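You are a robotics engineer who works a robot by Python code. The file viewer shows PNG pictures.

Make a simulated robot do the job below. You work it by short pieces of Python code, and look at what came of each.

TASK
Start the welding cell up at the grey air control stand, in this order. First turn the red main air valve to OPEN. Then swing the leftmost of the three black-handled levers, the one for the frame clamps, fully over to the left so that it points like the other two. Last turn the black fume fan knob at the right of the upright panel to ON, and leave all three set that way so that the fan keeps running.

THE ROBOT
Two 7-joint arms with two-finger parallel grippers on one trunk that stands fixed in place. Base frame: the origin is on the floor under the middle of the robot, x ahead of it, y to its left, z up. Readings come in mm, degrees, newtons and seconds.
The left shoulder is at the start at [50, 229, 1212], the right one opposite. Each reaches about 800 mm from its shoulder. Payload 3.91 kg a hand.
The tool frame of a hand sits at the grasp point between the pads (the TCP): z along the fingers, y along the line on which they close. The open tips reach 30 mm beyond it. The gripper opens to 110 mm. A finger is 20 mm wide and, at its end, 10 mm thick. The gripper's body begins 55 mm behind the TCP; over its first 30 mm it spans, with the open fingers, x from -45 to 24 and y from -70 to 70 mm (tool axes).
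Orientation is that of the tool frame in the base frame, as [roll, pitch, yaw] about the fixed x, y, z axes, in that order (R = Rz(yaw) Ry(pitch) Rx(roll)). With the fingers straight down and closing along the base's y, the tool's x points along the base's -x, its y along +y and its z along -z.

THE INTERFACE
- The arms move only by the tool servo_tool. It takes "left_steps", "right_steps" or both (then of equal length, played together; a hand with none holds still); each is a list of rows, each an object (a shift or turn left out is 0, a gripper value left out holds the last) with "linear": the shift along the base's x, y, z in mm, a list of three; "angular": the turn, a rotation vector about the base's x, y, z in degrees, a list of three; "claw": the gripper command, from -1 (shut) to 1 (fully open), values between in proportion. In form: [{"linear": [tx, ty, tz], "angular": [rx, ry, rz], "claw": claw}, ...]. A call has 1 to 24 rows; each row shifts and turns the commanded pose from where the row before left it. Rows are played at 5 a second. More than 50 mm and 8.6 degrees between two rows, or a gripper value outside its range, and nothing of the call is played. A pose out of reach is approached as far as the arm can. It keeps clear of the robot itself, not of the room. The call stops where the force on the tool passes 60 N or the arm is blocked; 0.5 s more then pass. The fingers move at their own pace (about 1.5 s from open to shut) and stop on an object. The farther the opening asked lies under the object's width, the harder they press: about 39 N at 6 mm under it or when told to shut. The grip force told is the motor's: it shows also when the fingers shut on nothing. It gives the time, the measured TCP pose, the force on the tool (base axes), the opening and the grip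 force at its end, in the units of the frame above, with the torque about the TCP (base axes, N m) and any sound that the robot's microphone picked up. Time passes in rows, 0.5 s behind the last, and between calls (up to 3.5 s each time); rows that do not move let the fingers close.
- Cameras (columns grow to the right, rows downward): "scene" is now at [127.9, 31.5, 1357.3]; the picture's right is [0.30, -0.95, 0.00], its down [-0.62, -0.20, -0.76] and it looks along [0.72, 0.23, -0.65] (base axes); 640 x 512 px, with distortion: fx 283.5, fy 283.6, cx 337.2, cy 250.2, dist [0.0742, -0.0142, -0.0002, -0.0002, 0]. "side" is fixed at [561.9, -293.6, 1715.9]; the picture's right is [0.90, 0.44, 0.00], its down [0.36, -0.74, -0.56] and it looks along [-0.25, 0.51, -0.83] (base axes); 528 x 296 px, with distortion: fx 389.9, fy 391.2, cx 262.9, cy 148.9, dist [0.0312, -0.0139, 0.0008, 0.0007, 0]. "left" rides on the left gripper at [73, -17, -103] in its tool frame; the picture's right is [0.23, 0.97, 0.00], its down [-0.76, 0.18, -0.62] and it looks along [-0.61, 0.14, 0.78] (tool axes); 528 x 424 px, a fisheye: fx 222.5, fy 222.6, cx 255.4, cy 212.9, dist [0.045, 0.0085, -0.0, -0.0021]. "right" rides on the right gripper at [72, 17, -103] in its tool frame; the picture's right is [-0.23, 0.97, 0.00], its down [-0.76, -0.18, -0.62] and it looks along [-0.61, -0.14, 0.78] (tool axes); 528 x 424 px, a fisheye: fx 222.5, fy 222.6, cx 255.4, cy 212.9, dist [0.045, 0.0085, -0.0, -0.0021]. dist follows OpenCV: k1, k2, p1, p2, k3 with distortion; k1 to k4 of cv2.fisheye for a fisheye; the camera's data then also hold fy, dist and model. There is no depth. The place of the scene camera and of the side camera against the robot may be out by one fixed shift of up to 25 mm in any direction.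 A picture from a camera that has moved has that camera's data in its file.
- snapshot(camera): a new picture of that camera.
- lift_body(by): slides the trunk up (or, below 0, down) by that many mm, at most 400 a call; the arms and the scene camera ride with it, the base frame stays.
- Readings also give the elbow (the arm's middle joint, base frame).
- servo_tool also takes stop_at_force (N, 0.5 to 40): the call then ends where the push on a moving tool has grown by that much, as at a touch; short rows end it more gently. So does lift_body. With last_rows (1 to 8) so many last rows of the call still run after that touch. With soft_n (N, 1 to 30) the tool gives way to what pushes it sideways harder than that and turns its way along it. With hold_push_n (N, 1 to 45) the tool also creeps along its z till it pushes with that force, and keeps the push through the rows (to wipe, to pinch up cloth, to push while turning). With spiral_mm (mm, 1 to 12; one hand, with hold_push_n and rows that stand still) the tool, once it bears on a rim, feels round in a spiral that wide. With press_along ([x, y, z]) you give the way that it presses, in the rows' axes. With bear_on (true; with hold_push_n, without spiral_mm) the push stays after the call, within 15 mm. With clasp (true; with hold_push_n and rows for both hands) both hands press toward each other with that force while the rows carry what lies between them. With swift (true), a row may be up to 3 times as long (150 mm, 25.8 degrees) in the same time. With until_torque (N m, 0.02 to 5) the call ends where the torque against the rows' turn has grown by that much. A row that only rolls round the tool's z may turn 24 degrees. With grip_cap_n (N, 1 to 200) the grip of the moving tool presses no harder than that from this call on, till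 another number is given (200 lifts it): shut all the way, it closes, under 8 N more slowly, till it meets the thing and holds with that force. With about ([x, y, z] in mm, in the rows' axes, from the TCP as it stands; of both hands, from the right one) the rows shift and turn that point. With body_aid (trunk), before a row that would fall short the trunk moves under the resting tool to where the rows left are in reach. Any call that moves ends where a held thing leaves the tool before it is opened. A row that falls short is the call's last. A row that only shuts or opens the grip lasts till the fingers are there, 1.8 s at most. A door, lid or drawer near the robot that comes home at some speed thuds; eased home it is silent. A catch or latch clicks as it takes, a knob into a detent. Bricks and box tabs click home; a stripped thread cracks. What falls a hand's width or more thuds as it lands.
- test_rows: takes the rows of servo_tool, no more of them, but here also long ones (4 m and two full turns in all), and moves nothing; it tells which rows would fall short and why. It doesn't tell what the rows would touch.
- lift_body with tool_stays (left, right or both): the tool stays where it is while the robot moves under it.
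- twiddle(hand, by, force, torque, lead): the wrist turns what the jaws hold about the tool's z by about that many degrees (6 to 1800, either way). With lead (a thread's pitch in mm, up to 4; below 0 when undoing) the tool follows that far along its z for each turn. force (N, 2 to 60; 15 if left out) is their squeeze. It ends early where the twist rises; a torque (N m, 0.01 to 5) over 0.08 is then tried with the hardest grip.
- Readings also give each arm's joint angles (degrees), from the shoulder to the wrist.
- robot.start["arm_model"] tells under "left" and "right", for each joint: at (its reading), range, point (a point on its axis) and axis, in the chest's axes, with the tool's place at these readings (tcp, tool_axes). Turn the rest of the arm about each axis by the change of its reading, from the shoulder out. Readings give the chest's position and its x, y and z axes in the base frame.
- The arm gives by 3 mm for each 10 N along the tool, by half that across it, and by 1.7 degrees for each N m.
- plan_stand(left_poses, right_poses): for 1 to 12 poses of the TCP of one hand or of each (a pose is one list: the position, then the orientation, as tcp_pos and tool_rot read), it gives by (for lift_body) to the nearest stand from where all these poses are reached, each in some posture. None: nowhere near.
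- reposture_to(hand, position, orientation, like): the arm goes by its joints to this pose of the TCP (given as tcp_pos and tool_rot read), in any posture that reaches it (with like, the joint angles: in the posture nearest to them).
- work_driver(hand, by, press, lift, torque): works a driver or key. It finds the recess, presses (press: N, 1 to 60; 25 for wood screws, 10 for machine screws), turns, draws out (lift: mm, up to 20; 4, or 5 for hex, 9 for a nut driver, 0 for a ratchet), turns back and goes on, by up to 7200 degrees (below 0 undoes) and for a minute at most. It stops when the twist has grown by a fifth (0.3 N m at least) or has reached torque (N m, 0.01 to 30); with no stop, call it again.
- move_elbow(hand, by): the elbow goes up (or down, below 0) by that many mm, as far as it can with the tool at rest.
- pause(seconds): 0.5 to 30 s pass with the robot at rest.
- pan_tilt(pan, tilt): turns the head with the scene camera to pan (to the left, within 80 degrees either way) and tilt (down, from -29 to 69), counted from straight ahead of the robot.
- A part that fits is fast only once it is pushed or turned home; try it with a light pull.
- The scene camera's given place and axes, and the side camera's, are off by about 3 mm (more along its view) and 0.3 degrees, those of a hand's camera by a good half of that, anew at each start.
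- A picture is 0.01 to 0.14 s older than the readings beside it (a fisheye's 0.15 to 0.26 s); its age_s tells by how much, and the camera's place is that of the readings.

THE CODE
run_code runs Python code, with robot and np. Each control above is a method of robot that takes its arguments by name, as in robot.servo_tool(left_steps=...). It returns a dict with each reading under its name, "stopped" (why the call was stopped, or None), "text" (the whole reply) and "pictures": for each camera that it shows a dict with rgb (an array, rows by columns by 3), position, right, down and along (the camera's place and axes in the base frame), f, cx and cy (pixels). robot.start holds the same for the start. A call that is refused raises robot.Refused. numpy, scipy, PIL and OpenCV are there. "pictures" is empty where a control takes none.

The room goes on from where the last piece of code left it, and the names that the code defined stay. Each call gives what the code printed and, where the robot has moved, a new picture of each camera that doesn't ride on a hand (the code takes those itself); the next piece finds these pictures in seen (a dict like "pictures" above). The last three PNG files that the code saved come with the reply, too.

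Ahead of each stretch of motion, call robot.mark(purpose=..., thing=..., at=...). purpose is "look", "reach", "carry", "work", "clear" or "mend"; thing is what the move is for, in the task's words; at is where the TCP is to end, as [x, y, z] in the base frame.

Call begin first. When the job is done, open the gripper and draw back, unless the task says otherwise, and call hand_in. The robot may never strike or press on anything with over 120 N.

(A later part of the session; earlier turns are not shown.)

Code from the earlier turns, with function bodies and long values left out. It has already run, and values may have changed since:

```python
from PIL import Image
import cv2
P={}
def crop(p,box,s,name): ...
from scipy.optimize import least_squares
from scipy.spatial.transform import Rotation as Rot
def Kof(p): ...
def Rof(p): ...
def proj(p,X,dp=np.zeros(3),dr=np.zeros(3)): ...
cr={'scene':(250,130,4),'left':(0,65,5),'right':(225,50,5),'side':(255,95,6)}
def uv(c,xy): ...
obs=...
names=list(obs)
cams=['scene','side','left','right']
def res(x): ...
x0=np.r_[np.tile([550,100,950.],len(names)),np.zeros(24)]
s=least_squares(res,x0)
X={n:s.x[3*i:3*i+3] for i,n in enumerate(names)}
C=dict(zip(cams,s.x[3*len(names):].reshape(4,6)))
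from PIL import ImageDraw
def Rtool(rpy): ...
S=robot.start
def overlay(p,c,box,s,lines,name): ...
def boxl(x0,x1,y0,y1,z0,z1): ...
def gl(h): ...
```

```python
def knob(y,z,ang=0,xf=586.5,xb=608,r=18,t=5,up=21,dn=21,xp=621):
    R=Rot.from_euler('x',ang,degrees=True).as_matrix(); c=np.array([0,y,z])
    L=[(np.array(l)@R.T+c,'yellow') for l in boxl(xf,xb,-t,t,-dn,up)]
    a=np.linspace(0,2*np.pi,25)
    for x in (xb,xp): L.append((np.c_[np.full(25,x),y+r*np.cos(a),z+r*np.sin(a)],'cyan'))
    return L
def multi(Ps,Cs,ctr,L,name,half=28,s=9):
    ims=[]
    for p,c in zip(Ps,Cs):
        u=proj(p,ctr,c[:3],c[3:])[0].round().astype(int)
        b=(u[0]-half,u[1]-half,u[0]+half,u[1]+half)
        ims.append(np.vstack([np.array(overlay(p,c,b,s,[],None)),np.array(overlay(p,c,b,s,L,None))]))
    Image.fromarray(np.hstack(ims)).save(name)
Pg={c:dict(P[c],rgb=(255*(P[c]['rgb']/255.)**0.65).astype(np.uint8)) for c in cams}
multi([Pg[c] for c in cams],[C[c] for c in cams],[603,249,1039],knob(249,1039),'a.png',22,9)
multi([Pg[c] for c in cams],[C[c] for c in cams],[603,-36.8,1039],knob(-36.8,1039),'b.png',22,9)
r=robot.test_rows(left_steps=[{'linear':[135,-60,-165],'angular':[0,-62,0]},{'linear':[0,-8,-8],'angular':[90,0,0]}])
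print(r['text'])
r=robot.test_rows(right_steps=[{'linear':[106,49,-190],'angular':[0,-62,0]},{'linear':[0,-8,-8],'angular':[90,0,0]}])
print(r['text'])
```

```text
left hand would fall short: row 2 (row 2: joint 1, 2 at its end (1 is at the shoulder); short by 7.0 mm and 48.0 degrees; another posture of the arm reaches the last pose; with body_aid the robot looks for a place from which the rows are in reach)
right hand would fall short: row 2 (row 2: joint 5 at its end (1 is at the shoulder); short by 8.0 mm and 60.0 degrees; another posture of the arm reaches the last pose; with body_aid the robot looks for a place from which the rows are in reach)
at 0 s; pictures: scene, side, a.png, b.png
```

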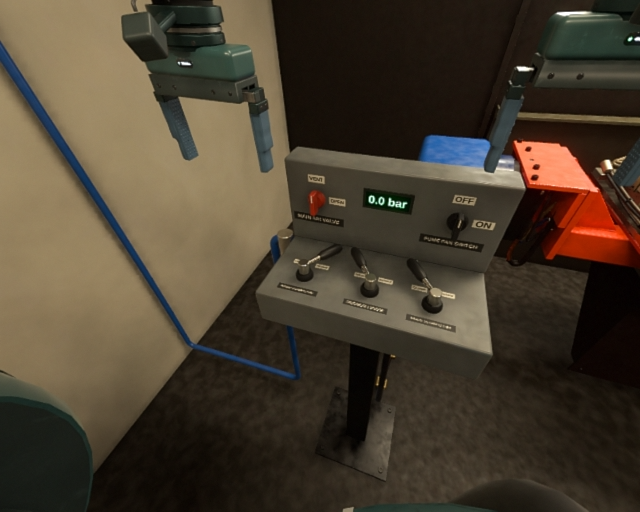

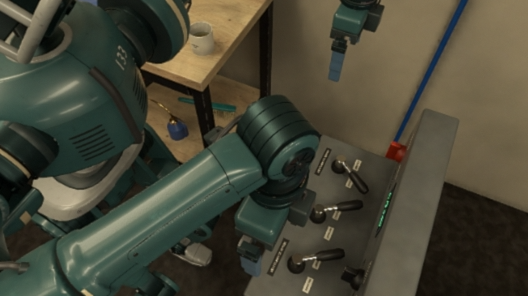

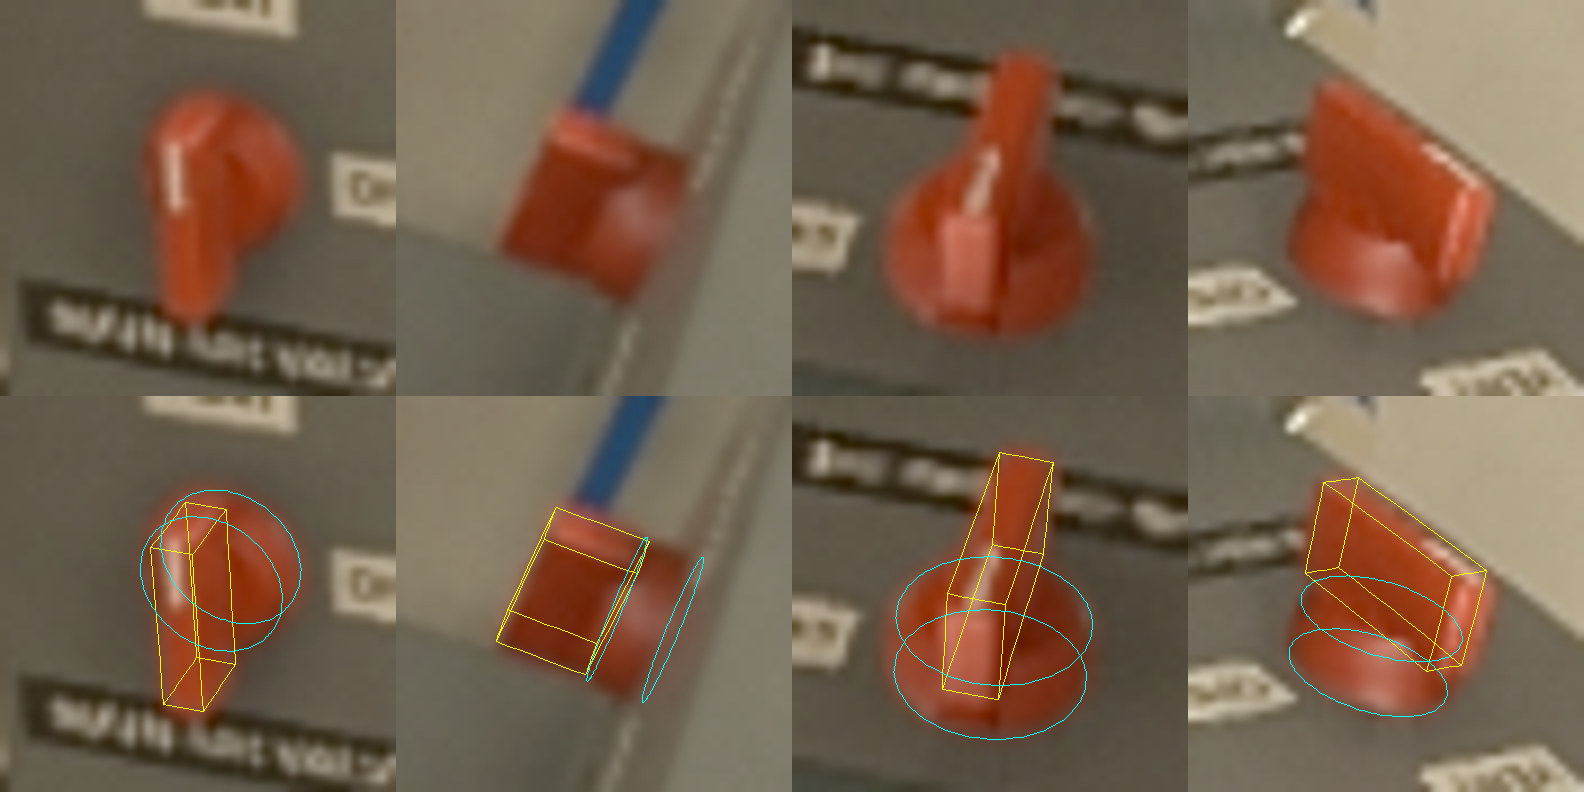

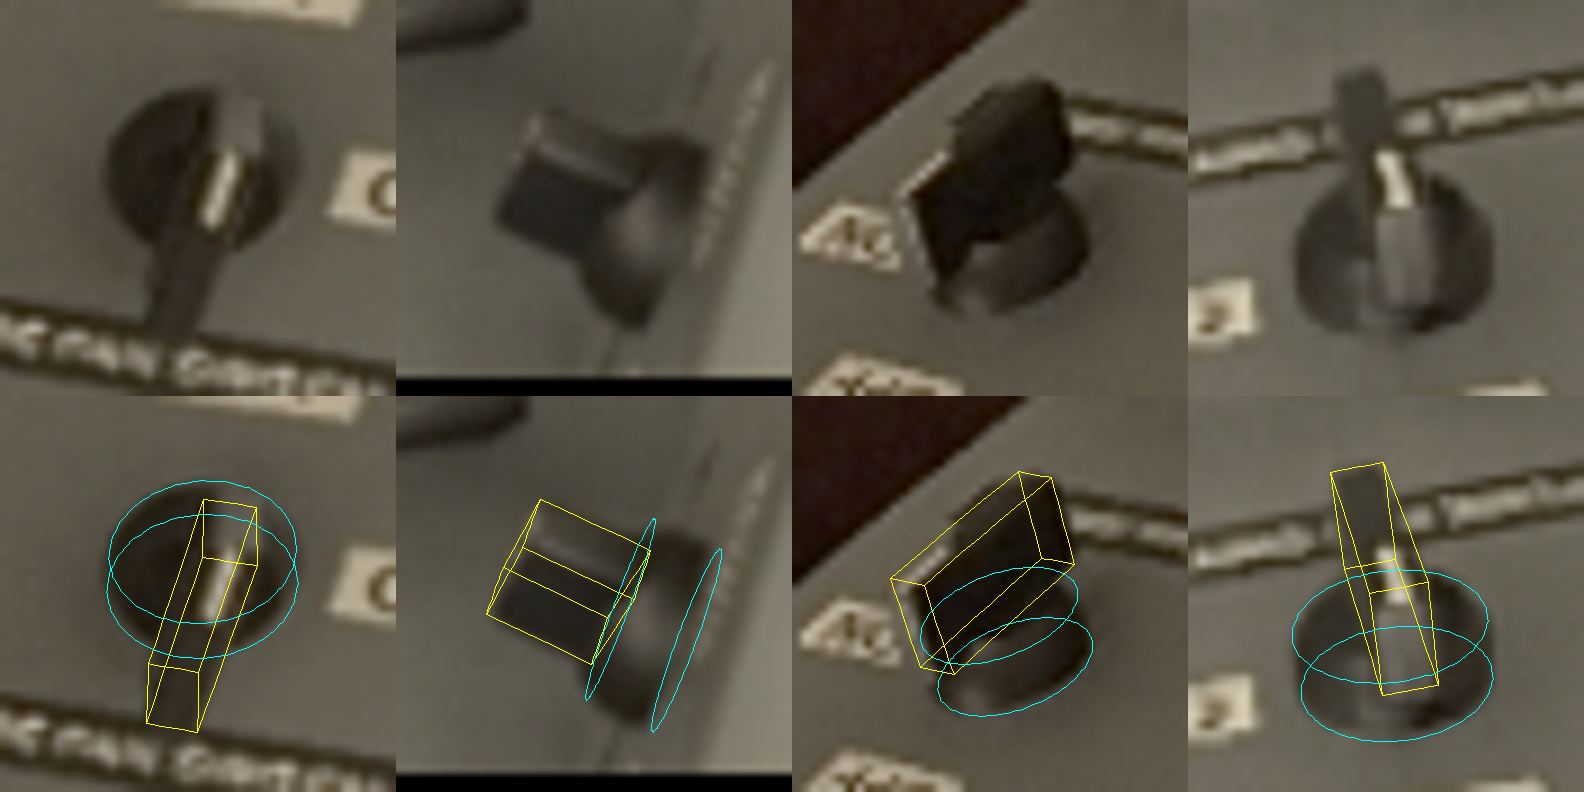

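```python
AM=robot.start['arm_model']
def fk(h,q,chest=np.array([0.3,-0.7,1212.8])):
    m=AM[h]; R=np.eye(3); t=np.zeros(3); pts=[]
    for i in range(7):
        p=np.array(m['point'][i]); a=np.array(m['axis'][i]); a=a/np.linalg.norm(a)
        pts.append(R@p+t+chest)
        Ri=Rot.from_rotvec(a*(q[i]-m['at'][i]),degrees=True).as_matrix()
        t=t+R@(p-Ri@p); R=R@Ri
    return R@np.array(m['tcp'])+t+chest, R@np.array(m['tool_axes']).T, np.array(pts)
def rx(a): return Rot.from_euler('x',a,degrees=True).as_matrix()
def ry(a): return Rot.from_euler('y',a,degrees=True).as_matrix()
def rz(a): return Rot.from_euler('z',a,degrees=True).as_matrix()
Rup=np.array([[0,0,1],[0,-1,0],[1,0,0.]]).T  # x up, y right, z ahead
Rdn=np.array([[0,0,-1],[0,1,0],[1,0,0.]]).T
def rv(Ra,Rb): return Rot.from_matrix(Rb@Ra.T).as_rotvec(degrees=True)
def rows_from(poses):
    return [{'linear':(b[0]-a[0]).tolist(),'angular':rv(a[1],b[1]).tolist()} for a,b in zip(poses[:-1],poses[1:])]
KR=np.array([604,249,1039.5]); KB=np.array([604,-36.8,1039.5])
for h,K in (('left',KR),('right',KR),('right',KB),('left',KB)):
  p0=np.array(S[h+'_tcp_pos']); R0=Rtool(S[h+'_tool_rot'])
  for tilt in (0,25):
    for sg in (1,-1,0):
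        Rg=ry(tilt)@(Rup if sg else Rdn); pg=K-30*Rg[:,2]; pp=pg-40*Rg[:,2]
        poses=[(p0,R0)]
        for u in np.linspace(0,1,7)[1:]:
            poses.append((p0+(pp-p0)*u, ry(-(90-tilt)*u)@np.diag([-1,1,-1.])@rz(180*sg*u)))
        poses.append((pg,Rg))
        for a in (30,60,95): poses.append((K+rx(a)@(pg-K),rx(a)@Rg))
        r=robot.test_rows(**{h+'_steps':rows_from(poses)})
        print(h,K[1],tilt,sg,r['text'][:260])
```

```text
left 249.0 0 1 left hand would fall short: row 7, 8, 9, 10 (row 7: joint 1, 2 at its end (1 is at the shoulder); short by 29.0 mm and 0.0 degrees; another posture of the arm reaches the last pose; with body_aid the robot looks for a place from which the rows are in reach)
left 249.0 0 -1 left hand would fall short: row 4, 5, 6, 7, 8, 9, 10 (row 4: joint 1, 7 at its end (1 is at the shoulder); short by 20.0 mm and 20.0 degrees; another posture of the arm reaches the last pose; with body_aid the robot looks for a place from which the rows are in
left 249.0 0 0 left hand would fall short: row 7, 8, 9, 10 (row 7: joint 1, 2 at its end (1 is at the shoulder); short by 30.0 mm and 0.0 degrees; another posture of the arm reaches the last pose; with body_aid the robot looks for a place from which the rows are in reach)
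left 249.0 25 1 left hand would fall short: row 9, 10 (row 9: joint 1, 2 at its end (1 is at the shoulder); short by 6.0 mm and 16.0 degrees; another posture of the arm reaches the last pose; with body_aid the robot looks for a place from which the rows are in reach)
left 249.0 25 -1 left hand would fall short: row 4, 5, 6, 7, 8, 9, 10 (row 4: joint 1, 7 at its end (1 is at the shoulder); short by 8.0 mm and 8.0 degrees; another posture of the arm reaches the last pose; with body_aid the robot looks for a place from which the rows are in r
left 249.0 25 0 left hand would fall short: row 9, 10 (row 9: joint 1, 2 at its end (1 is at the shoulder); short by 6.0 mm and 16.0 degrees; another posture of the arm reaches the last pose; with body_aid the robot looks for a place from which the rows are in reach)
right 249.0 0 1 right hand would fall short: row 6, 7, 8, 9, 10 (row 6: joint 2, 5 at its end (1 is at the shoulder); short by 54.0 mm and 27.0 degrees; no clear posture reaches the last pose from here; it does with the tool turned by [0.0, 19.0, 23.0] degrees about the base 
right 249.0 0 -1 right hand would fall short: row 4, 5, 6, 7, 8, 9, 10 (row 4: the arm would meet the robot's body; short by 28.0 mm and 14.0 degrees; no clear posture reaches the last pose from here; it does with the tool turned by [0.0, 19.0, 23.0] degrees about the base axe
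right 249.0 0 0 right hand would fall short: row 6, 7, 8, 9, 10 (row 6: joint 2, 5 at its end (1 is at the shoulder); short by 57.0 mm and 13.0 degrees; no clear posture reaches the last pose from here; it does with the tool turned by [0.0, 19.0, 23.0] degrees about the base 
right 249.0 25 1 right hand would fall short: row 6, 7, 8, 10 (row 6: joint 2 at its end (1 is at the shoulder); short by 42.0 mm and 21.0 degrees; another posture of the arm reaches the last pose; with body_aid the robot looks for a place from which the rows are in reach)
right 249.0 25 -1 right hand would fall short: row 3, 4, 5, 6, 7, 8, 9, 10 (row 3: joint 7 at its end (1 is at the shoulder); short by 39.0 mm and 19.0 degrees; another posture of the arm reaches the last pose; with body_aid the robot looks for a place from which the rows are i
right 249.0 25 0 right hand would fall short: row 6, 7, 8, 10 (row 6: joint 2 at its end (1 is at the shoulder); short by 47.0 mm and 7.0 degrees; another posture of the arm reaches the last pose; with body_aid the robot looks for a place from which the rows are in reach)
right -36.8 0 1 right hand would fall short: row 7, 8, 9, 10 (row 7: joint 3, 5 at its end (1 is at the shoulder); short by 40.0 mm and 1.0 degrees; another posture of the arm reaches the last pose; with body_aid the robot looks for a place from which the rows are in reach)
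right -36.8 0 -1 right hand would fall short: row 5, 6, 7, 8, 9, 10 (row 5: joint 3, 7 at its end (1 is at the shoulder); short by 6.0 mm and 6.0 degrees; another posture of the arm reaches the last pose; with body_aid the robot looks for a place from which the rows are in rea
right -36.8 0 0 right hand would fall short: row 7, 8, 9, 10 (row 7: joint 3, 5 at its end (1 is at the shoulder); short by 40.0 mm and 0.0 degrees; another posture of the arm reaches the last pose; with body_aid the robot looks for a place from which the rows are in reach)
right -36.8 25 1 right hand would fall short: row 9, 10 (row 9: joint 3, 5, 7 at its end (1 is at the shoulder); short by 9.0 mm and 30.0 degrees; another posture of the arm reaches the last pose; with body_aid the robot looks for a place from which the rows are in reach)
right -36.8 25 -1 right hand would fall short: row 3, 4, 5, 6, 7, 8, 9, 10 (row 3: joint 7 at its end (1 is at the shoulder); short by 25.0 mm and 26.0 degrees; another posture of the arm reaches the last pose; with body_aid the robot looks for a place from which the rows are i
right -36.8 25 0 right hand would fall short: row 9, 10 (row 9: joint 3, 5 at its end (1 is at the shoulder); short by 8.0 mm and 30.0 degrees; another posture of the arm reaches the last pose; with body_aid the robot looks for a place from which the rows are in reach)
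left -36.8 0 1 left hand would fall short: row 4, 5, 6, 7, 8, 9, 10 (row 4: joint 1, 2 at its end (1 is at the shoulder); short by 29.0 mm and 14.0 degrees; another posture of the arm reaches the last pose; with body_aid the robot looks for a place from which the rows are in
left -36.8 0 -1 left hand would fall short: row 3, 4, 5, 6, 7, 8, 9, 10 (row 3: joint 1, 7 at its end (1 is at the shoulder); short by 8.0 mm and 3.0 degrees; another posture of the arm reaches the last pose; with body_aid the robot looks for a place from which the rows are i
left -36.8 0 0 left hand would fall short: row 4, 5, 6, 7, 8, 9, 10 (row 4: joint 1, 2 at its end (1 is at the shoulder); short by 26.0 mm and 6.0 degrees; another posture of the arm reaches the last pose; with body_aid the robot looks for a place from which the rows are in 
left -36.8 25 1 left hand would fall short: row 4, 5, 6, 7, 8, 9, 10 (row 4: joint 1, 2 at its end (1 is at the shoulder); short by 24.0 mm and 11.0 degrees; another posture of the arm reaches the last pose; with body_aid the robot looks for a place from which the rows are in
left -36.8 25 -1 left hand would fall short: row 4, 5, 6, 7, 8, 9, 10 (row 4: joint 1, 7 at its end (1 is at the shoulder); short by 55.0 mm and 27.0 degrees; another posture of the arm reaches the last pose; with body_aid the robot looks for a place from which the rows are in
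left -36.8 25 0 left hand would fall short: row 4, 5, 6, 7, 8, 9, 10 (row 4: joint 1, 2 at its end (1 is at the shoulder); short by 21.0 mm and 3.0 degrees; another posture of the arm reaches the last pose; with body_aid the robot looks for a place from which the rows are in
at 0 s; pictures: scene, side
```

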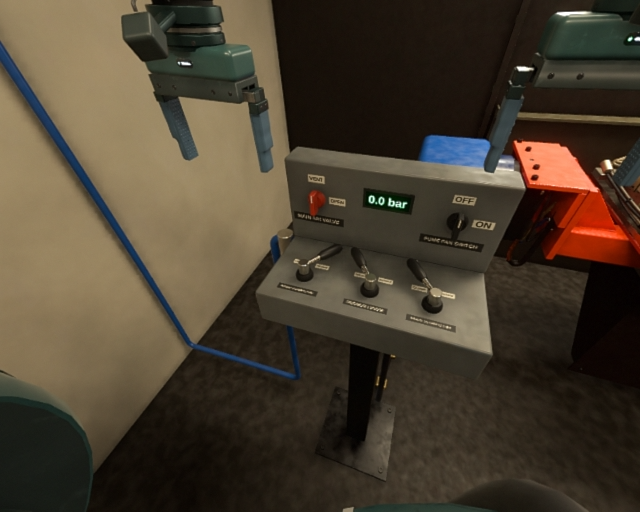

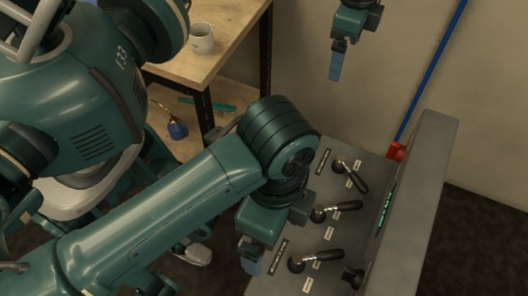

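```python
def ik(h,p,R,q0,dz=0,w=0.02,margin=3):
    rg=np.array(AM[h]['range']); ch=np.array([0.3,-0.7,1212.8+dz])
    def f(q):
        a,B,_=fk(h,q,ch)
        return np.r_[a-p,3*rv(B,R),w*(q-q0)]
    s=least_squares(f,np.clip(q0,rg[:,0]+margin+.01,rg[:,1]-margin-.01),bounds=(rg[:,0]+margin,rg[:,1]-margin),max_nfev=40)
    return s.x,np.linalg.norm(s.fun[:6]),fk(h,s.x,ch)[2]
np.set_printoptions(precision=0,suppress=True,linewidth=200)
import time; t=time.time()
for h,K in (('left',KR),('right',KB)):
  for dz in (-60,-130):
   for tilt in (0,25):
    for sg in (1,0):
        if sg==0 and tilt==0: continue
        p0=np.array(S[h+'_tcp_pos'])+[0,0,dz]; R0=Rtool(S[h+'_tool_rot']); q=np.array(S[h+'_joint angles'])
        Rg=ry(tilt)@(Rup if sg else Rdn); pg=K-30*Rg[:,2]; pp=pg-40*Rg[:,2]
        poses=[]
        for u in np.linspace(0,1,7)[1:]:
            poses.append((p0+(pp-p0)*u, ry(-(90-tilt)*u)@np.diag([-1,1,-1.])@rz(180*sg*u)))
        poses.append((pg,Rg))
        for a in (30,60,95): poses.append((K+rx(a)@(pg-K),rx(a)@Rg))
        print(h,dz,tilt,sg)
        for i,(p,R) in enumerate(poses):
            q,e,pts=ik(h,p,R,q,dz)
            if i in (6,9): print('    ',q,round(e,1),pts[3])
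print(time.time()-t)
```

```text
left -60 0 1
     [-63. 136.  32. 117. -18. -70. -44.] 0.0 [ 264.  435. 1242.]
     [ -58.  144.   23.  117.  -15.  -73. -130.] 0.0 [ 276.  404. 1273.]
left -60 25 1
     [-53. 131.  40. 116.  23. -48. -74.] 0.0 [ 231.  453. 1268.]
     [ -63.  144.   38.  117.    7.  -86. -144.] 34.4 [ 287.  401. 1256.]
left -60 25 0
     [-61. 126.  51. 116.  25. -51.  97.] 0.0 [ 228.  469. 1236.]
     [-63. 144.  38. 117.   7. -86.  36.] 34.4 [ 287.  401. 1256.]
left -130 0 1
     [-53. 131.  36. 121.  -9. -63. -53.] 0.0 [ 231.  454. 1197.]
     [ -44.  144.   21.  121.   -8.  -65. -132.] 0.0 [ 241.  405. 1253.]
left -130 25 1
     [-45. 129.  44. 116.  39. -47. -88.] 0.0 [ 208.  459. 1218.]
     [ -63.  144.   48.  116.   11.  -92. -153.] 7.3 [ 288.  399. 1189.]
left -130 25 0
     [-50. 127.  51. 116.  39. -50.  88.] 0.0 [ 210.  468. 1200.]
     [-63. 144.  48. 116.  11. -92.  27.] 7.3 [ 288.  399. 1189.]
right -60 0 1
     [ 118.   -3. -144.  105. -161.   83.  146.] 2.9 [ 331. -204. 1284.]
     [  82.   26.  -85.  107. -161.   77.  169.] 78.0 [ 335. -350. 1117.]
right -60 25 1
     [  96.   22. -100.  105. -153.   79.   95.] 0.0 [ 344. -327. 1180.]
     [  17.  -11.  -11.  109. -161.   38.   73.] 0.0 [ 156. -169.  867.]
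right -60 25 0
     [ 107.   19. -113.  105. -147.   73.  -75.] 0.0 [ 339. -312. 1234.]
     [  17.  -11.  -11.  109. -161.   38. -107.] 0.0 [ 156. -169.  867.]
right -130 0 1
     [ 123.    6. -135.  109. -161.   81.  134.] 0.0 [ 317. -251. 1240.]
     [  88.   26.  -82.  108. -161.   81.  169.] 58.7 [ 338. -347. 1073.]
right -130 25 1
     [ 107.   22. -101.  104. -141.   78.   93.] 0.0 [ 333. -327. 1167.]
     [  24.  -20.   -4.  112. -161.   51.   66.] 6.0 [ 186. -122.  825.]
right -130 25 0
     [ 115.   20. -109.  104. -137.   73.  -81.] 0.0 [ 323. -318. 1202.]
     [  24.  -20.   -4.  112. -161.   51. -114.] 6.0 [ 186. -122.  825.]
3.8109536170959473
at 0 s; pictures: none, as the robot has not moved
```

```python
rng=np.random.default_rng(0)
def sols(h,p,R,dz,n=40):
    rg=np.array(AM[h]['range']); out=[]
    for i in range(n):
        q,e,pts=ik(h,p,R,rng.uniform(rg[:,0],rg[:,1]),dz,w=0.005)
        if e<1: out.append(q)
    return out
for h,K in (('left',KR),('right',KB)):
  q0=np.array(S[h+'_joint angles'])
  for dz in (0,):
    Rg=Rup; pg=K-[27,0,0]; pp=pg+[-60,0,40]
    L=sols(h,pp,Rg,dz,80)
    L.sort(key=lambda q:np.abs(q-q0).max())
    print(h,dz,q0)
    for q in L[:16]:
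        path=np.array([fk(h,q0+(q-q0)*u)[0]+[0,0,dz] for u in np.linspace(0,1,21)])
        qg,e,pts=ik(h,pg,Rg,q,dz)
        print(q,'el',pts[3],'grasp',qg,round(e,1),'path',path.min(0),path.max(0))
def ray(p,c,u):
    if p['model']=='fisheye': n=cv2.fisheye.undistortPoints(np.array([[u]],float),Kof(p),np.array(p['dist']))[0,0]
    else: n=cv2.undistortPoints(np.array([[u]],float),Kof(p),np.array(p['dist']))[0,0]
    R=Rof(p)@Rot.from_rotvec(c[3:],degrees=True).as_matrix().T
    return p['position']+c[:3],R.T@np.r_[n,1]
def hit(p,c,u,ax,v):
    o,d=ray(p,c,u); return o+d*(v-o[ax])/d[ax]
print('wall foot',hit(P['scene'],C['scene'],(192,347),2,0),hit(P['scene'],C['scene'],(95,470),2,0))
for z in (750,900): print('table corner',hit(P['side'],C['side'],(200,84),2,z))
```

```text
left 0 [-35. 130.  48.  94. 122. -93.  33.]
[  3.  -3.   6. 127.   9. -40. 169.] el [118. 218. 910.] grasp [  9.  -2.   6. 111.  10. -30. 168.] 0.0 path [439. 249. 976.] [ 517.  492. 1213.]
[  3.  -3.   6. 127.   9. -40. 169.] el [118. 218. 910.] grasp [  9.  -2.   6. 111.  10. -30. 168.] 0.0 path [439. 249. 976.] [ 517.  492. 1213.]
[  3.  -3.   6. 127.   9. -40. 169.] el [118. 218. 910.] grasp [  9.  -2.   6. 111.  10. -30. 168.] 0.0 path [439. 249. 976.] [ 517.  492. 1213.]
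[  7.  36. -17. 127. 161.  44.  51.] el [129. 377. 951.] grasp [ 13.  30. -20. 111. 157.  34.  52.] 0.0 path [ 444.  249. 1079.] [ 521.  343. 1213.]
[  7.  36. -17. 127. 161.  44.  51.] el [129. 376. 951.] grasp [ 13.  30. -20. 111. 157.  34.  52.] 0.0 path [ 444.  249. 1079.] [ 521.  343. 1213.]
[  7.  36. -17. 127. 161.  44.  51.] el [129. 377. 951.] grasp [ 13.  30. -20. 111. 157.  34.  52.] 0.0 path [ 444.  249. 1079.] [ 521.  343. 1213.]
[ 10.  42. -23. 127. 158.  47.  61.] el [137. 401. 969.] grasp [ 16.  35. -25. 111. 153.  37.  62.] 0.0 path [ 444.  249. 1079.] [ 522.  340. 1213.]
[-58. 144.  17. 127. -19. -84. -33.] el [ 286.  405. 1312.] grasp [-63. 144.  21. 114. -20. -70. -31.] 20.2 path [ 444.  249. 1080.] [ 545.  407. 1213.]
[  4. -12.  11. 127.  16. -42. 155.] el [122. 180. 915.] grasp [ 10. -10.  11. 111.  18. -32. 153.] 0.0 path [434. 249. 978.] [ 517.  488. 1213.]
[ 17.  52. -33. 127. 154.  51.  73.] el [ 152.  433. 1002.] grasp [ 22.  43. -36. 111. 149.  42.  75.] 0.0 path [ 444.  249. 1079.] [ 526.  341. 1213.]
[-61. 137.  23. 127. -21. -81. -40.] el [ 286.  405. 1312.] grasp [-63. 144.  21. 114. -20. -70. -31.] 20.2 path [ 444.  249. 1080.] [ 546.  408. 1213.]
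[  5. -14.  12. 127.  17. -43. 152.] el [124. 172. 916.] grasp [ 10. -11.  12. 111.  19. -33. 150.] 0.0 path [433. 249. 978.] [ 517.  487. 1213.]
[-63. 135.  26. 127. -22. -80. -43.] el [ 286.  405. 1312.] grasp [-63. 144.  21. 114. -20. -70. -31.] 20.2 path [ 444.  249. 1080.] [ 546.  407. 1213.]
[  5. -16.  13. 127.  17. -43. 150.] el [125. 166. 918.] grasp [ 11. -12.  13. 111.  20. -33. 149.] 0.0 path [433. 249. 979.] [ 517.  487. 1213.]
[  13.   47.  -27.  127.  -24.  -49. -113.] el [144. 417. 984.] grasp [  18.   39.  -30.  111.  -29.  -39. -111.] 0.0 path [ 444.  249. 1019.] [ 520.  538. 1213.]
[ 25.  58. -45. 127. 152.  55.  83.] el [ 166.  453. 1032.] grasp [ 29.  49. -47. 111. 147.  46.  85.] 0.0 path [ 444.  249. 1079.] [ 528.  347. 1213.]
right 0 [ 120.   22.  -94.   79.  -64.  102. -121.]
[   4.  -18.  -27.  115.  -48.  -39. -155.] el [ 121. -125.  929.] grasp [  10.  -19.  -20.   99.  -51.  -30. -148.] 0.0 path [ 331.  -86. 1079.] [ 520.  216. 1291.]
[   5.  -16.  -28.  115.  -49.  -41. -153.] el [ 126. -134.  927.] grasp [  11.  -17.  -22.   99.  -51.  -32. -145.] 0.0 path [ 337.  -86. 1079.] [ 520.  214. 1286.]
[   5.  -16.  -28.  115.  -49.  -41. -153.] el [ 126. -135.  927.] grasp [  11.  -16.  -22.   99.  -51.  -32. -145.] 0.0 path [ 338.  -86. 1079.] [ 520.  214. 1285.]
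[   9.   -9.  -33.  115.  -49.  -47. -145.] el [ 145. -171.  923.] grasp [  15.   -9.  -28.   99.  -52.  -39. -136.] 0.0 path [ 362.  -86. 1079.] [ 521.  205. 1266.]
[   9.   -9.  -33.  115.  -49.  -48. -145.] el [ 145. -172.  923.] grasp [  15.   -9.  -28.   99.  -52.  -39. -136.] 0.0 path [ 362.  -86. 1079.] [ 521.  205. 1266.]
[  15.   -0.  -40.  115.  -48.  -56. -135.] el [ 172. -215.  927.] grasp [  20.   -1.  -37.   99.  -51.  -47. -126.] 0.0 path [ 391.  -86. 1079.] [ 522.  192. 1246.]
[  17.    2.  -42.  115.  -48.  -58. -133.] el [ 179. -225.  930.] grasp [  22.    1.  -39.   99.  -50.  -49. -124.] 0.0 path [ 398.  -86. 1079.] [ 522.  188. 1241.]
[  18.    2.  -42.  115.  -48.  -58. -133.] el [ 181. -227.  931.] grasp [  22.    2.  -39.   99.  -50.  -49. -124.] 0.0 path [ 399.  -86. 1079.] [ 522.  187. 1240.]
[  18.    3.  -42.  115.  -48.  -59. -132.] el [ 182. -229.  932.] grasp [  22.    2.  -40.   99.  -50.  -50. -123.] 0.0 path [ 400.  -86. 1079.] [ 522.  186. 1240.]
[  20.    5.  -44.  115.  -47.  -61. -130.] el [ 190. -238.  935.] grasp [  24.    4.  -42.   99.  -49.  -51. -121.] 0.0 path [ 407.  -86. 1079.] [ 522.  183. 1237.]
[  35.   16.  -60.  115.  -41.  -74. -115.] el [ 241. -292.  976.] grasp [  37.   15.  -59.   99.  -42.  -64. -107.] 0.0 path [ 443.  -86. 1079.] [ 527.  159. 1237.]
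[  38.   18.  -63.  115.  -39.  -77. -112.] el [ 252. -300.  987.] grasp [  40.   16.  -63.   99.  -41.  -66. -104.] 0.0 path [ 449.  -86. 1079.] [ 528.  154. 1237.]
[  42.   20.  -67.  115.  -37.  -79. -109.] el [ 264. -308. 1001.] grasp [  44.   18.  -67.   99.  -39.  -69. -101.] 0.0 path [ 455.  -86. 1080.] [ 530.  150. 1237.]
[  47.   21.  -72.  115.  -35.  -82. -105.] el [ 277. -316. 1018.] grasp [ 48.  20. -73.  99. -36. -71. -97.] 0.0 path [ 461.  -86. 1079.] [ 531.  145. 1237.]
[  49.   22.  -75.  115.  -34.  -84. -103.] el [ 282. -318. 1026.] grasp [ 50.  20. -75.  99. -35. -73. -95.] 0.0 path [ 463.  -86. 1079.] [ 532.  143. 1237.]
[  50.   22.  -75.  115.  -34.  -84. -102.] el [ 283. -319. 1028.] grasp [ 51.  20. -76.  99. -35. -73. -95.] 0.0 path [ 464.  -86. 1079.] [ 532.  143. 1237.]
wall foot [ 659. 1004.    0.] [ 146. 1003.    0.]
table corner [-42. 455. 750.]
table corner [ 51. 341. 900.]
at 0 s; pictures: none, as the robot has not moved
```

```python
HUB=np.array([500.3,238.1,952.5])
def lever_pose(a,tilt=55,r=68,yaw=None,d=20):
    c=HUB+rz(a)@[r,0,0]; R=rz(a if yaw is None else yaw)@ry(tilt)@Rup
    return c-d*R[:,2],R
def interp(A,B,n):
    v=rv(A[1],B[1])
    return [(A[0]+(B[0]-A[0])*u,Rot.from_rotvec(v*u,degrees=True).as_matrix()@A[1]) for u in np.linspace(0,1,n+1)[1:]]
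pg=KR-[27,0,0]
for qs in ([17,52,-33,127,154,51,73],[25,58,-45,127,152,55,83],[45,66,-68,127,152,62,98],[25,58,-45,127,-28,-55,-97]):
  for tilt in (40,55):
    print('---',qs,tilt)
    q=np.array(qs,float)
    Lp=lever_pose(-35,tilt); Lpre=(Lp[0]-45*Lp[1][:,2],Lp[1])
    poses=[(pg,Rup),(pg,rx(45)@Rup),(pg,rx(90)@Rup),(pg-[35,0,0],rx(90)@Rup)]
    poses+=interp(poses[-1],Lpre,6)+[Lp]+[lever_pose(a,tilt) for a in (-17,0,17,36)]
    for i,(p,R) in enumerate(poses):
        q,e,pts=ik('left',p,R,q)
        if i in (0,2,5,7,9,10,12,14): print(i,q,round(e,1),pts[3])
print(np.degrees(np.arctan2(*(X['tip1']-X['hub1'])[1::-1])),np.degrees(np.arctan2(*(X['tip2']-X['hub2'])[1::-1])),np.degrees(np.arctan2(*(X['tip3']-X['hub3'])[1::-1])))
crop(Pg['side'],(100,0,330,190),5,'a.png'); crop(Pg['left'],(290,0,480,60),6,'b.png')
```

```text
--- [17, 52, -33, 127, 154, 51, 73] 40
0 [ 22.  43. -36. 111. 149.  42.  75.] 0.0 [ 152.  432. 1002.]
2 [ 40.  54. -61. 111. 147.  51.   5.] 0.0 [ 184.  469. 1068.]
5 [ 108.   53. -144.  121.  161.   59.   63.] 16.0 [ 241.  469. 1259.]
7 [ 111.   59. -144.  119.  161.   35.   86.] 32.6 [ 216.  487. 1258.]
9 [ 114.   59. -144.  110.  161.    5.  115.] 24.0 [ 211.  489. 1265.]
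10 [ 110.   50. -144.  104.  161.    8.  121.] 12.5 [ 253.  457. 1269.]
12 [ 103.   50. -144.  110.  161.   39.  136.] 56.8 [ 255.  460. 1245.]
14 [ 23.  14. -20. 106. 161.  93.  49.] 0.1 [188. 298. 943.]
--- [17, 52, -33, 127, 154, 51, 73] 55
0 [ 22.  43. -36. 111. 149.  42.  75.] 0.0 [ 152.  432. 1002.]
2 [ 40.  54. -61. 111. 147.  51.   5.] 0.0 [ 184.  469. 1068.]
5 [ 57.  61. -85. 121. 161.  61.  29.] 33.2 [ 193.  490. 1124.]
7 [ 111.   57. -144.  116.  161.   32.   86.] 64.8 [ 221.  483. 1261.]
9 [ 122.   49. -144.  102.  120.  -24.  169.] 23.5 [ 241.  453. 1311.]
10 [ 115.   42. -144.   96.  122.  -18.  169.] 20.7 [ 273.  427. 1298.]
12 [ 111.   46. -144.   90.  140.  -14.  169.] 84.3 [ 264.  444. 1277.]
14 [ 101.   56. -144.  111.  161.   43.  157.] 132.9 [ 233.  479. 1233.]
--- [25, 58, -45, 127, 152, 55, 83] 40
0 [ 29.  49. -47. 111. 147.  46.  85.] 0.0 [ 166.  453. 1033.]
2 [ 47.  56. -71. 111. 147.  53.  10.] 0.0 [ 194.  474. 1089.]
5 [ 108.   53. -144.  121.  161.   59.   63.] 16.0 [ 241.  469. 1259.]
7 [ 111.   59. -144.  119.  161.   35.   86.] 32.6 [ 216.  487. 1258.]
9 [ 114.   59. -144.  110.  161.    5.  115.] 24.0 [ 211.  489. 1265.]
10 [ 110.   50. -144.  104.  161.    8.  121.] 12.5 [ 253.  457. 1269.]
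12 [ 103.   50. -144.  110.  161.   39.  136.] 56.8 [ 255.  460. 1245.]
14 [ 23.  14. -20. 106. 161.  93.  49.] 0.1 [188. 298. 943.]
--- [25, 58, -45, 127, 152, 55, 83] 55
0 [ 29.  49. -47. 111. 147.  46.  85.] 0.0 [ 166.  453. 1033.]
2 [ 47.  56. -71. 111. 147.  53.  10.] 0.0 [ 194.  474. 1089.]
5 [ 58.  61. -85. 121. 161.  60.  29.] 33.2 [ 193.  490. 1126.]
7 [ 111.   57. -144.  116.  161.   32.   86.] 64.8 [ 221.  483. 1261.]
9 [ 122.   49. -144.  102.  120.  -24.  169.] 23.5 [ 241.  453. 1311.]
10 [ 115.   42. -144.   96.  122.  -18.  169.] 20.7 [ 273.  427. 1298.]
12 [ 111.   46. -144.   90.  140.  -14.  169.] 84.3 [ 264.  444. 1277.]
14 [ 101.   56. -144.  111.  161.   43.  157.] 132.9 [ 233.  479. 1233.]
--- [45, 66, -68, 127, 152, 62, 98] 40
0 [ 47.  56. -70. 111. 147.  53.  99.] 0.0 [ 193.  474. 1088.]
2 [ 64.  57. -91. 111. 147.  58.  19.] 0.0 [ 216.  478. 1131.]
5 [ 108.   53. -144.  121.  161.   59.   63.] 16.0 [ 241.  469. 1259.]
7 [ 111.   59. -144.  119.  161.   35.   86.] 32.6 [ 216.  487. 1258.]
9 [ 114.   59. -144.  110.  161.    5.  115.] 24.0 [ 211.  489. 1265.]
10 [ 110.   50. -144.  104.  161.    8.  121.] 12.5 [ 253.  457. 1269.]
12 [ 103.   50. -144.  110.  161.   39.  136.] 56.8 [ 255.  460. 1245.]
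14 [ 23.  14. -20. 106. 161.  93.  49.] 0.1 [188. 298. 943.]
--- [45, 66, -68, 127, 152, 62, 98] 55
0 [ 47.  56. -70. 111. 147.  53.  99.] 0.0 [ 193.  474. 1088.]
2 [ 64.  57. -91. 111. 147.  58.  19.] 0.0 [ 216.  478. 1131.]
5 [ 61.  61. -89. 121. 161.  60.  31.] 33.2 [ 196.  491. 1134.]
7 [ 111.   57. -144.  116.  161.   32.   86.] 64.8 [ 221.  483. 1261.]
9 [ 122.   49. -144.  102.  120.  -24.  169.] 23.5 [ 241.  453. 1311.]
10 [ 115.   42. -144.   96.  122.  -18.  169.] 20.7 [ 273.  427. 1298.]
12 [ 111.   46. -144.   90.  140.  -14.  169.] 84.3 [ 264.  444. 1277.]
14 [ 101.   56. -144.  111.  161.   43.  157.] 132.9 [ 233.  479. 1233.]
--- [25, 58, -45, 127, -28, -55, -97] 40
0 [ 29.  49. -47. 111. -33. -46. -95.] 0.0 [ 166.  453. 1033.]
2 [  51.   57.  -76.  111.  -33.  -55. -168.] 0.2 [ 199.  476. 1100.]
5 [  52.   62.  -72.  122.   -5.  -56. -162.] 0.0 [ 180.  494. 1118.]
7 [  55.   65.  -69.  120.   26.  -47. -158.] 0.0 [ 175.  502. 1134.]
9 [  56.   67.  -69.  113.   63.  -37. -164.] 0.0 [ 169.  507. 1143.]
10 [  56.   59.  -70.  106.   59.  -36. -164.] 0.0 [ 197.  486. 1120.]
12 [  47.   52.  -61.  111.   23.  -64. -119.] 0.0 [ 207.  462. 1082.]
14 [ 48.  41. -59. 106.  10. -96. -96.] 0.0 [ 239.  417. 1054.]
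--- [25, 58, -45, 127, -28, -55, -97] 55
0 [ 29.  49. -47. 111. -33. -46. -95.] 0.0 [ 166.  453. 1033.]
2 [  51.   57.  -76.  111.  -33.  -55. -168.] 0.2 [ 199.  476. 1100.]
5 [  54.   60.  -72.  122.    2.  -63. -168.] 0.0 [ 195.  486. 1117.]
7 [  59.   59.  -66.  118.   37.  -63. -167.] 0.0 [ 205.  484. 1128.]
9 [  59.   57.  -60.  107.   69.  -63. -169.] 0.0 [ 211.  480. 1127.]
10 [  60.   53.  -66.  101.   66.  -58. -169.] 0.0 [ 229.  464. 1119.]
12 [  58.   49.  -64.  104.   43.  -72. -128.] 0.0 [ 237.  452. 1106.]
14 [ 58.  43. -63. 101.  33. -94. -97.] 0.0 [ 256.  428. 1093.]
-35.520184885922745 33.70891405201007 34.0990118511344
at 0 s; pictures: a.png, b.png
```

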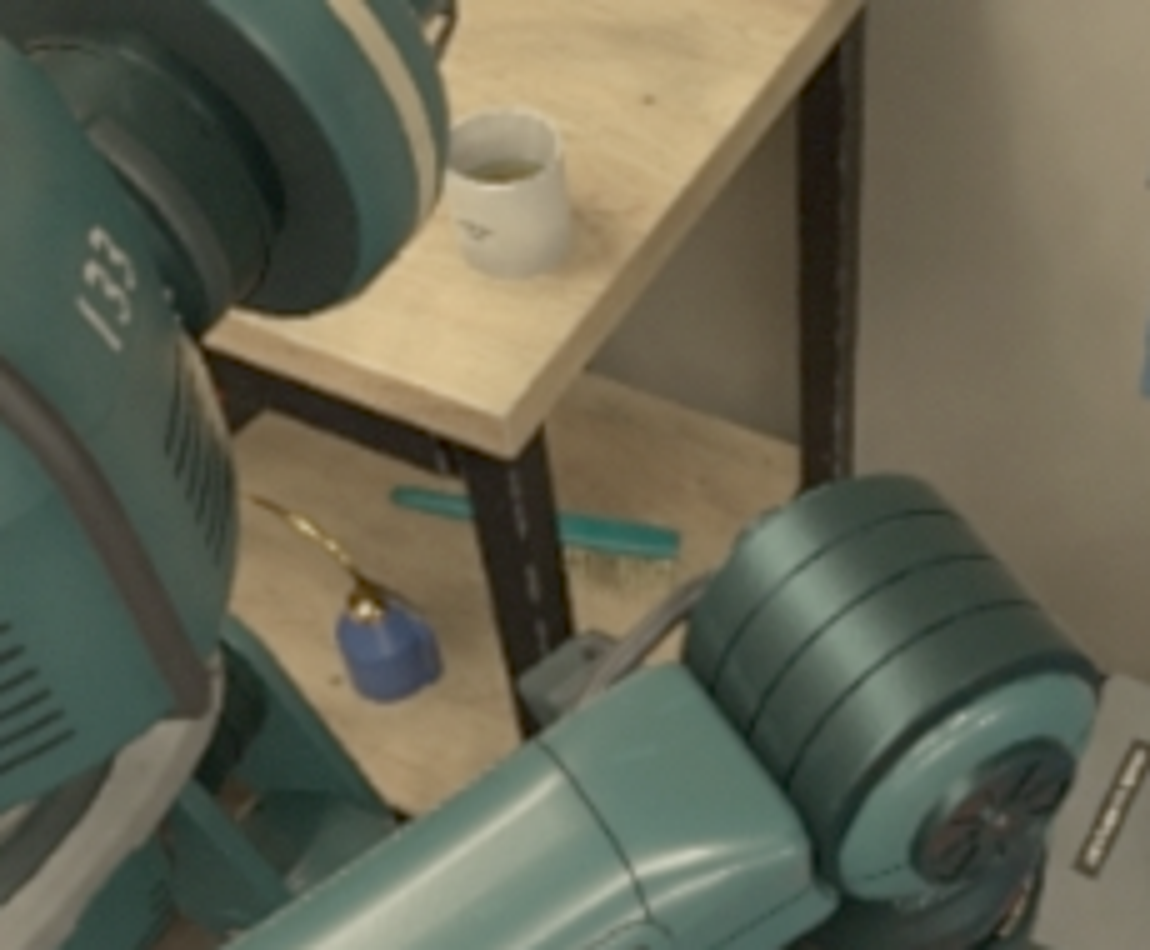

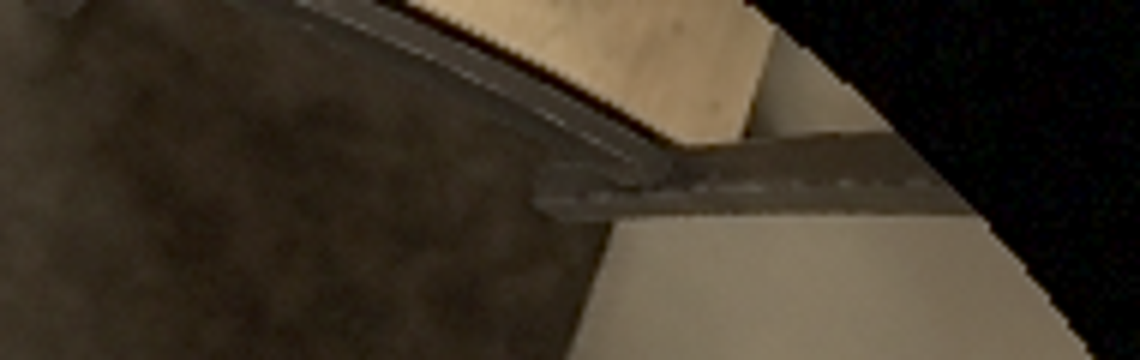

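```python
print('leg',hit(P['left'],C['left'],(383,34),2,0))
def lever_pose(a,tilt=68,r=66,yaw=None,d=20):
    c=HUB+rz(a)@[r,0,0]; R=rz(a if yaw is None else yaw)@ry(tilt)@Rdn
    return c-d*R[:,2],R
q0=np.array(S['left_joint angles'])
Rg=ry(15)@Rdn; Kc=np.array([596,249,1039.5]); pg=Kc-21*Rg[:,2]
for pre_t,back,up in ((15,50,5),(30,60,25)):
  pp=pg-back*Rg[:,2]+[0,0,up]; Rp=ry(pre_t)@Rdn
  for qs in ([15,45,-25,127,-10,-55,75],[25,58,-45,127,-10,-55,85],[45,68,-65,127,-10,-55,95],[20,80,-40,127,-10,-55,95],[-10,95,-10,127,-10,-55,95],[-55,130,40,127,10,-55,95]):
    q,e,pts=ik('left',pp,Rp,np.array(qs,float))
    path=np.array([fk('left',q0+(q-q0)*u)[0] for u in np.linspace(0,1,21)])
    print('---',pp,q,round(e,1),pts[3],'path',path.min(0),path.max(0),np.linalg.norm(np.diff(path,axis=0),axis=1).sum().round())
    Lp=lever_pose(-35); Lpre=(Lp[0]-45*Lp[1][:,2],Lp[1])
    poses=[(Kc+rx(a)@(pg-Kc),rx(a)@Rg) for a in (0,45,93)]
    poses+=[(poses[-1][0]-[35,0,0],poses[-1][1])]
    poses+=interp(poses[-1],Lpre,6)+[Lp]+[lever_pose(a) for a in (-17,0,17,36)]
    for i,(p,R) in enumerate(poses):
        q,e,pts=ik('left',p,R,q)
        if i in (0,2,10,14) and pre_t==15: print(i,q,round(e,1),pts[3])
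```

```text
leg [-14. 933.   0.]
--- [ 527.  249. 1063.] [ 23.  51. -33. 126.  -1. -59.  58.] 0.0 [ 147.  461. 1031.] path [ 433.  249. 1014.] [ 527.  524. 1213.] 603.0
0 [ 28.  45. -35. 115.  -2. -54.  56.] 0.0 [ 172.  440. 1021.]
2 [ 42.  45. -64. 109. -34. -71.  -3.] 0.0 [ 213.  435. 1048.]
10 [ 43.  31. -31.  94.  50. -94.  -3.] 0.0 [ 249.  380. 1028.]
14 [  41.   25.  -26.   94.   20. -109.   57.] 0.0 [ 251.  351. 1010.]
--- [ 527.  249. 1063.] [ 34.  58. -47. 126.  -3. -60.  71.] 0.0 [ 161.  485. 1076.] path [ 428.  249. 1022.] [ 527.  535. 1213.] 619.0
0 [ 38.  52. -49. 115.  -3. -54.  68.] 0.0 [ 185.  464. 1062.]
2 [ 52.  48. -77. 109. -31. -75.   4.] 0.0 [ 230.  444. 1079.]
10 [ 51.  39. -45.  94.  59. -86.   3.] 0.0 [ 253.  412. 1065.]
14 [  48.   34.  -40.   94.   34. -104.   67.] 0.0 [ 257.  392. 1048.]
--- [ 527.  249. 1063.] [ 51.  64. -67. 126.  -4. -60.  82.] 0.0 [ 175.  498. 1122.] path [ 418.  249. 1027.] [ 527.  551. 1213.] 650.0
0 [ 53.  57. -68. 115.  -4. -55.  81.] 0.0 [ 200.  480. 1108.]
2 [ 66.  48. -94. 109. -26. -80.  12.] 0.0 [ 252.  446. 1122.]
10 [ 63.  45. -64.  94.  69. -75.   9.] 0.0 [ 260.  436. 1116.]
14 [ 61.  43. -61.  94.  48. -95.  78.] 0.0 [ 265.  426. 1106.]
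--- [ 527.  249. 1063.] [ 36.  59. -50. 126.  -3. -60.  72.] 0.0 [ 162.  487. 1082.] path [ 427.  249. 1023.] [ 527.  537. 1213.] 622.0
0 [ 39.  53. -51. 115.  -3. -54.  70.] 0.0 [ 186.  467. 1067.]
2 [ 54.  48. -79. 109. -31. -76.   5.] 0.0 [ 232.  445. 1084.]
10 [ 52.  40. -47.  94.  60. -85.   4.] 0.0 [ 254.  415. 1071.]
14 [  49.   35.  -42.   94.   36. -103.   69.] 0.0 [ 257.  397. 1054.]
--- [ 527.  249. 1063.] [ 26.  53. -37. 126.  -2. -60.  62.] 0.0 [ 151.  470. 1045.] path [ 432.  249. 1017.] [ 527.  527. 1213.] 607.0
0 [ 31.  48. -39. 115.  -2. -54.  60.] 0.0 [ 176.  449. 1033.]
2 [ 45.  46. -68. 109. -33. -73.  -1.] 0.0 [ 218.  439. 1057.]
10 [ 45.  34. -35.  94.  53. -92.  -1.] 0.0 [ 250.  390. 1038.]
14 [  43.   28.  -30.   94.   24. -108.   60.] 0.0 [ 253.  364. 1020.]
--- [ 527.  249. 1063.] [-63. 128.  35. 126.  -6. -64. 123.] 0.0 [ 235.  467. 1288.] path [ 444.  249. 1063.] [ 549.  381. 1213.] 303.0
0 [-63. 139.  30. 115.  -6. -59. 134.] 0.0 [ 272.  425. 1306.]
2 [-63. 144.  27. 117.  -4. -75.  47.] 41.9 [ 287.  403. 1313.]
10 [-63. 144.  37.  95. 108. -32.  10.] 4.4 [ 287.  401. 1316.]
14 [-63. 144.  39.  97.  84. -52.  96.] 9.8 [ 287.  400. 1316.]
--- [ 518.  249. 1085.] [ 34.  50. -31. 128.  22. -77.  48.] 0.0 [ 181.  459. 1052.] path [ 412.  249. 1037.] [ 518.  499. 1213.] 554.0
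--- [ 518.  249. 1085.] [ 45.  58. -45. 128.  25. -73.  58.] 0.0 [ 185.  484. 1099.] path [ 411.  249. 1045.] [ 518.  505. 1213.] 558.0
--- [ 518.  249. 1085.] [ 61.  64. -64. 128.  26. -69.  68.] 0.0 [ 189.  498. 1147.] path [ 406.  249. 1049.] [ 518.  515. 1213.] 577.0
--- [ 518.  249. 1085.] [ 47.  59. -47. 128.  25. -72.  60.] 0.0 [ 185.  487. 1105.] path [ 411.  249. 1046.] [ 518.  506. 1213.] 559.0
--- [ 518.  249. 1085.] [-43. 135.  25. 128.  21. -49. 117.] 0.0 [ 216.  443. 1364.] path [ 444.  249. 1085.] [ 537.  353. 1213.] 241.0
--- [ 518.  249. 1085.] [-54. 124.  41. 128.  25. -54. 101.] 0.0 [ 207.  479. 1308.] path [ 444.  249. 1085.] [ 530.  347. 1213.] 231.0
at 0 s; pictures: none, as the robot has not moved
```

```python
for dz in (-140,-170,-200):
 for h,y in (('left',249),('right',-36.8)):
  for tilt in (10,16):
    Rg=ry(tilt)@Rdn; Kc=np.array([596,y,1039.5]); pg=Kc-21*Rg[:,2]
    q=np.array(S[h+'_joint angles']); A=(np.array(S[h+'_tcp_pos'])+[0,0,dz],Rtool(S[h+'_tool_rot']))
    poses=interp(A,(pg-45*Rg[:,2],ry(tilt+8)@Rdn),6)
    poses+=[(Kc+rx(a)@(pg-Kc),rx(a)@Rg) for a in (0,45,93)]
    poses+=[(poses[-1][0]-[35,0,0],poses[-1][1])]
    if h=='left':
        Lp=lever_pose(-35); Lpre=(Lp[0]-45*Lp[1][:,2],Lp[1])
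        poses+=interp(poses[-1],Lpre,6)+[Lp]+[lever_pose(a) for a in (-17,0,17,36)]
    print('---',dz,h,tilt)
    for i,(p,R) in enumerate(poses):
        q,e,pts=ik(h,p,R,q,dz)
        if i in (6,8,9,16,20) or e>1: print(i,q,round(e,1),pts[3])
```

```text
--- -140 left 10
6 [-58. 123.  53. 120.  11. -55. 103.] 0.0 [ 213.  479. 1159.]
8 [-49. 144.  31. 120.   4. -75.  40.] 0.0 [ 255.  402. 1229.]
9 [-46. 142.  30. 128.   4. -80.  39.] 0.0 [ 243.  413. 1233.]
16 [-58. 137.  58.  94. 110. -59.   8.] 0.0 [ 256.  429. 1190.]
20 [-49. 144.  44.  94.  99. -68.  83.] 0.0 [ 256.  399. 1231.]
--- -140 left 16
6 [-54. 124.  52. 119.  22. -53.  97.] 0.0 [ 210.  476. 1172.]
8 [-54. 144.  38. 118.   9. -82.  35.] 0.0 [ 268.  401. 1212.]
9 [-52. 142.  37. 126.   8. -87.  35.] 0.0 [ 258.  411. 1216.]
16 [-63. 134.  65.  94. 105. -63.   9.] 0.0 [ 259.  437. 1170.]
20 [-55. 140.  54.  94.  93. -74.  84.] 0.0 [ 260.  416. 1203.]
--- -140 right 10
6 [ 113.   19. -114.  108. -157.   79.  -70.] 0.0 [ 330. -312. 1181.]
8 [ 133.    2. -144.  111. -161.   69.   59.] 13.8 [ 287. -229. 1274.]
9 [ 136.    1. -144.  119. -161.   74.   62.] 9.9 [ 276. -225. 1286.]
--- -140 right 16
6 [ 114.   19. -112.  107. -149.   76.  -74.] 0.0 [ 326. -316. 1187.]
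8 [ 135.    3. -144.  112. -161.   65.   58.] 29.0 [ 281. -236. 1281.]
9 [ 138.    2. -144.  119. -161.   70.   61.] 25.5 [ 270. -229. 1293.]
--- -170 left 10
6 [-54. 123.  53. 120.  17. -54. 100.] 0.0 [ 205.  478. 1142.]
8 [-44. 144.  31. 120.   8. -72.  38.] 0.0 [ 240.  402. 1217.]
9 [-40. 142.  29. 128.   8. -76.  38.] 0.0 [ 225.  413. 1221.]
16 [-54. 138.  57.  92. 113. -61.   6.] 0.0 [ 251.  425. 1176.]
20 [-47. 144.  45.  92. 102. -71.  81.] 0.0 [ 249.  399. 1210.]
--- -170 left 16
6 [-50. 125.  52. 118.  29. -52.  93.] 0.0 [ 203.  474. 1155.]
8 [-49. 144.  38. 119.  13. -80.  33.] 0.0 [ 254.  401. 1201.]
9 [-46. 142.  37. 127.  13. -84.  33.] 0.0 [ 242.  411. 1205.]
16 [-59. 135.  65.  92. 108. -66.   8.] 0.0 [ 255.  433. 1154.]
20 [-51. 141.  53.  92.  97. -76.  81.] 0.0 [ 253.  411. 1191.]
--- -170 right 10
6 [ 116.   20. -112.  108. -153.   78.  -73.] 0.0 [ 322. -316. 1166.]
8 [ 138.    3. -144.  112. -161.   66.   58.] 8.7 [ 271. -237. 1261.]
9 [ 141.    3. -144.  119. -161.   70.   62.] 4.8 [ 258. -233. 1274.]
--- -170 right 16
6 [ 117.   20. -110.  106. -145.   75.  -77.] 0.0 [ 318. -318. 1172.]
8 [ 139.    5. -144.  112. -161.   61.   57.] 23.9 [ 265. -244. 1267.]
9 [ 143.    4. -144.  120. -161.   66.   61.] 20.5 [ 251. -239. 1280.]
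--- -200 left 10
6 [-49. 124.  54. 119.  23. -53.  96.] 0.0 [ 199.  477. 1125.]
8 [-39. 144.  31. 120.  12. -69.  36.] 0.0 [ 224.  402. 1203.]
9 [-35. 142.  30. 128.  12. -73.  35.] 0.0 [ 207.  413. 1207.]
16 [-50. 139.  56.  90. 117. -64.   4.] 0.0 [ 245.  420. 1160.]
20 [-45. 144.  48.  90. 104. -75.  78.] 0.0 [ 244.  399. 1186.]
--- -200 left 16
6 [-46. 125.  53. 117.  35. -51.  89.] 0.0 [ 196.  472. 1139.]
8 [-44. 144.  38. 119.  17. -77.  30.] 0.0 [ 240.  401. 1188.]
9 [-41. 142.  37. 126.  17. -81.  31.] 0.0 [ 226.  411. 1192.]
16 [-56. 137.  65.  90. 112. -68.   6.] 0.0 [ 251.  428. 1139.]
20 [-47. 143.  50.  90. 102. -77.  79.] 0.0 [ 246.  403. 1180.]
--- -200 right 10
6 [ 119.   20. -110.  107. -149.   77.  -76.] 0.0 [ 314. -318. 1150.]
8 [ 142.    5. -144.  112. -161.   62.   58.] 3.6 [ 255. -245. 1246.]
9 [ 145.    5. -144.  120. -161.   66.   61.] 0.0 [ 240. -243. 1258.]
--- -200 right 16
6 [ 120.   20. -108.  105. -141.   74.  -81.] 0.0 [ 311. -320. 1156.]
8 [ 143.    6. -144.  112. -161.   57.   57.] 18.7 [ 249. -252. 1251.]
9 [ 147.    6. -144.  120. -161.   61.   60.] 15.5 [ 233. -249. 1264.]
at 0 s; pictures: none, as the robot has not moved
```

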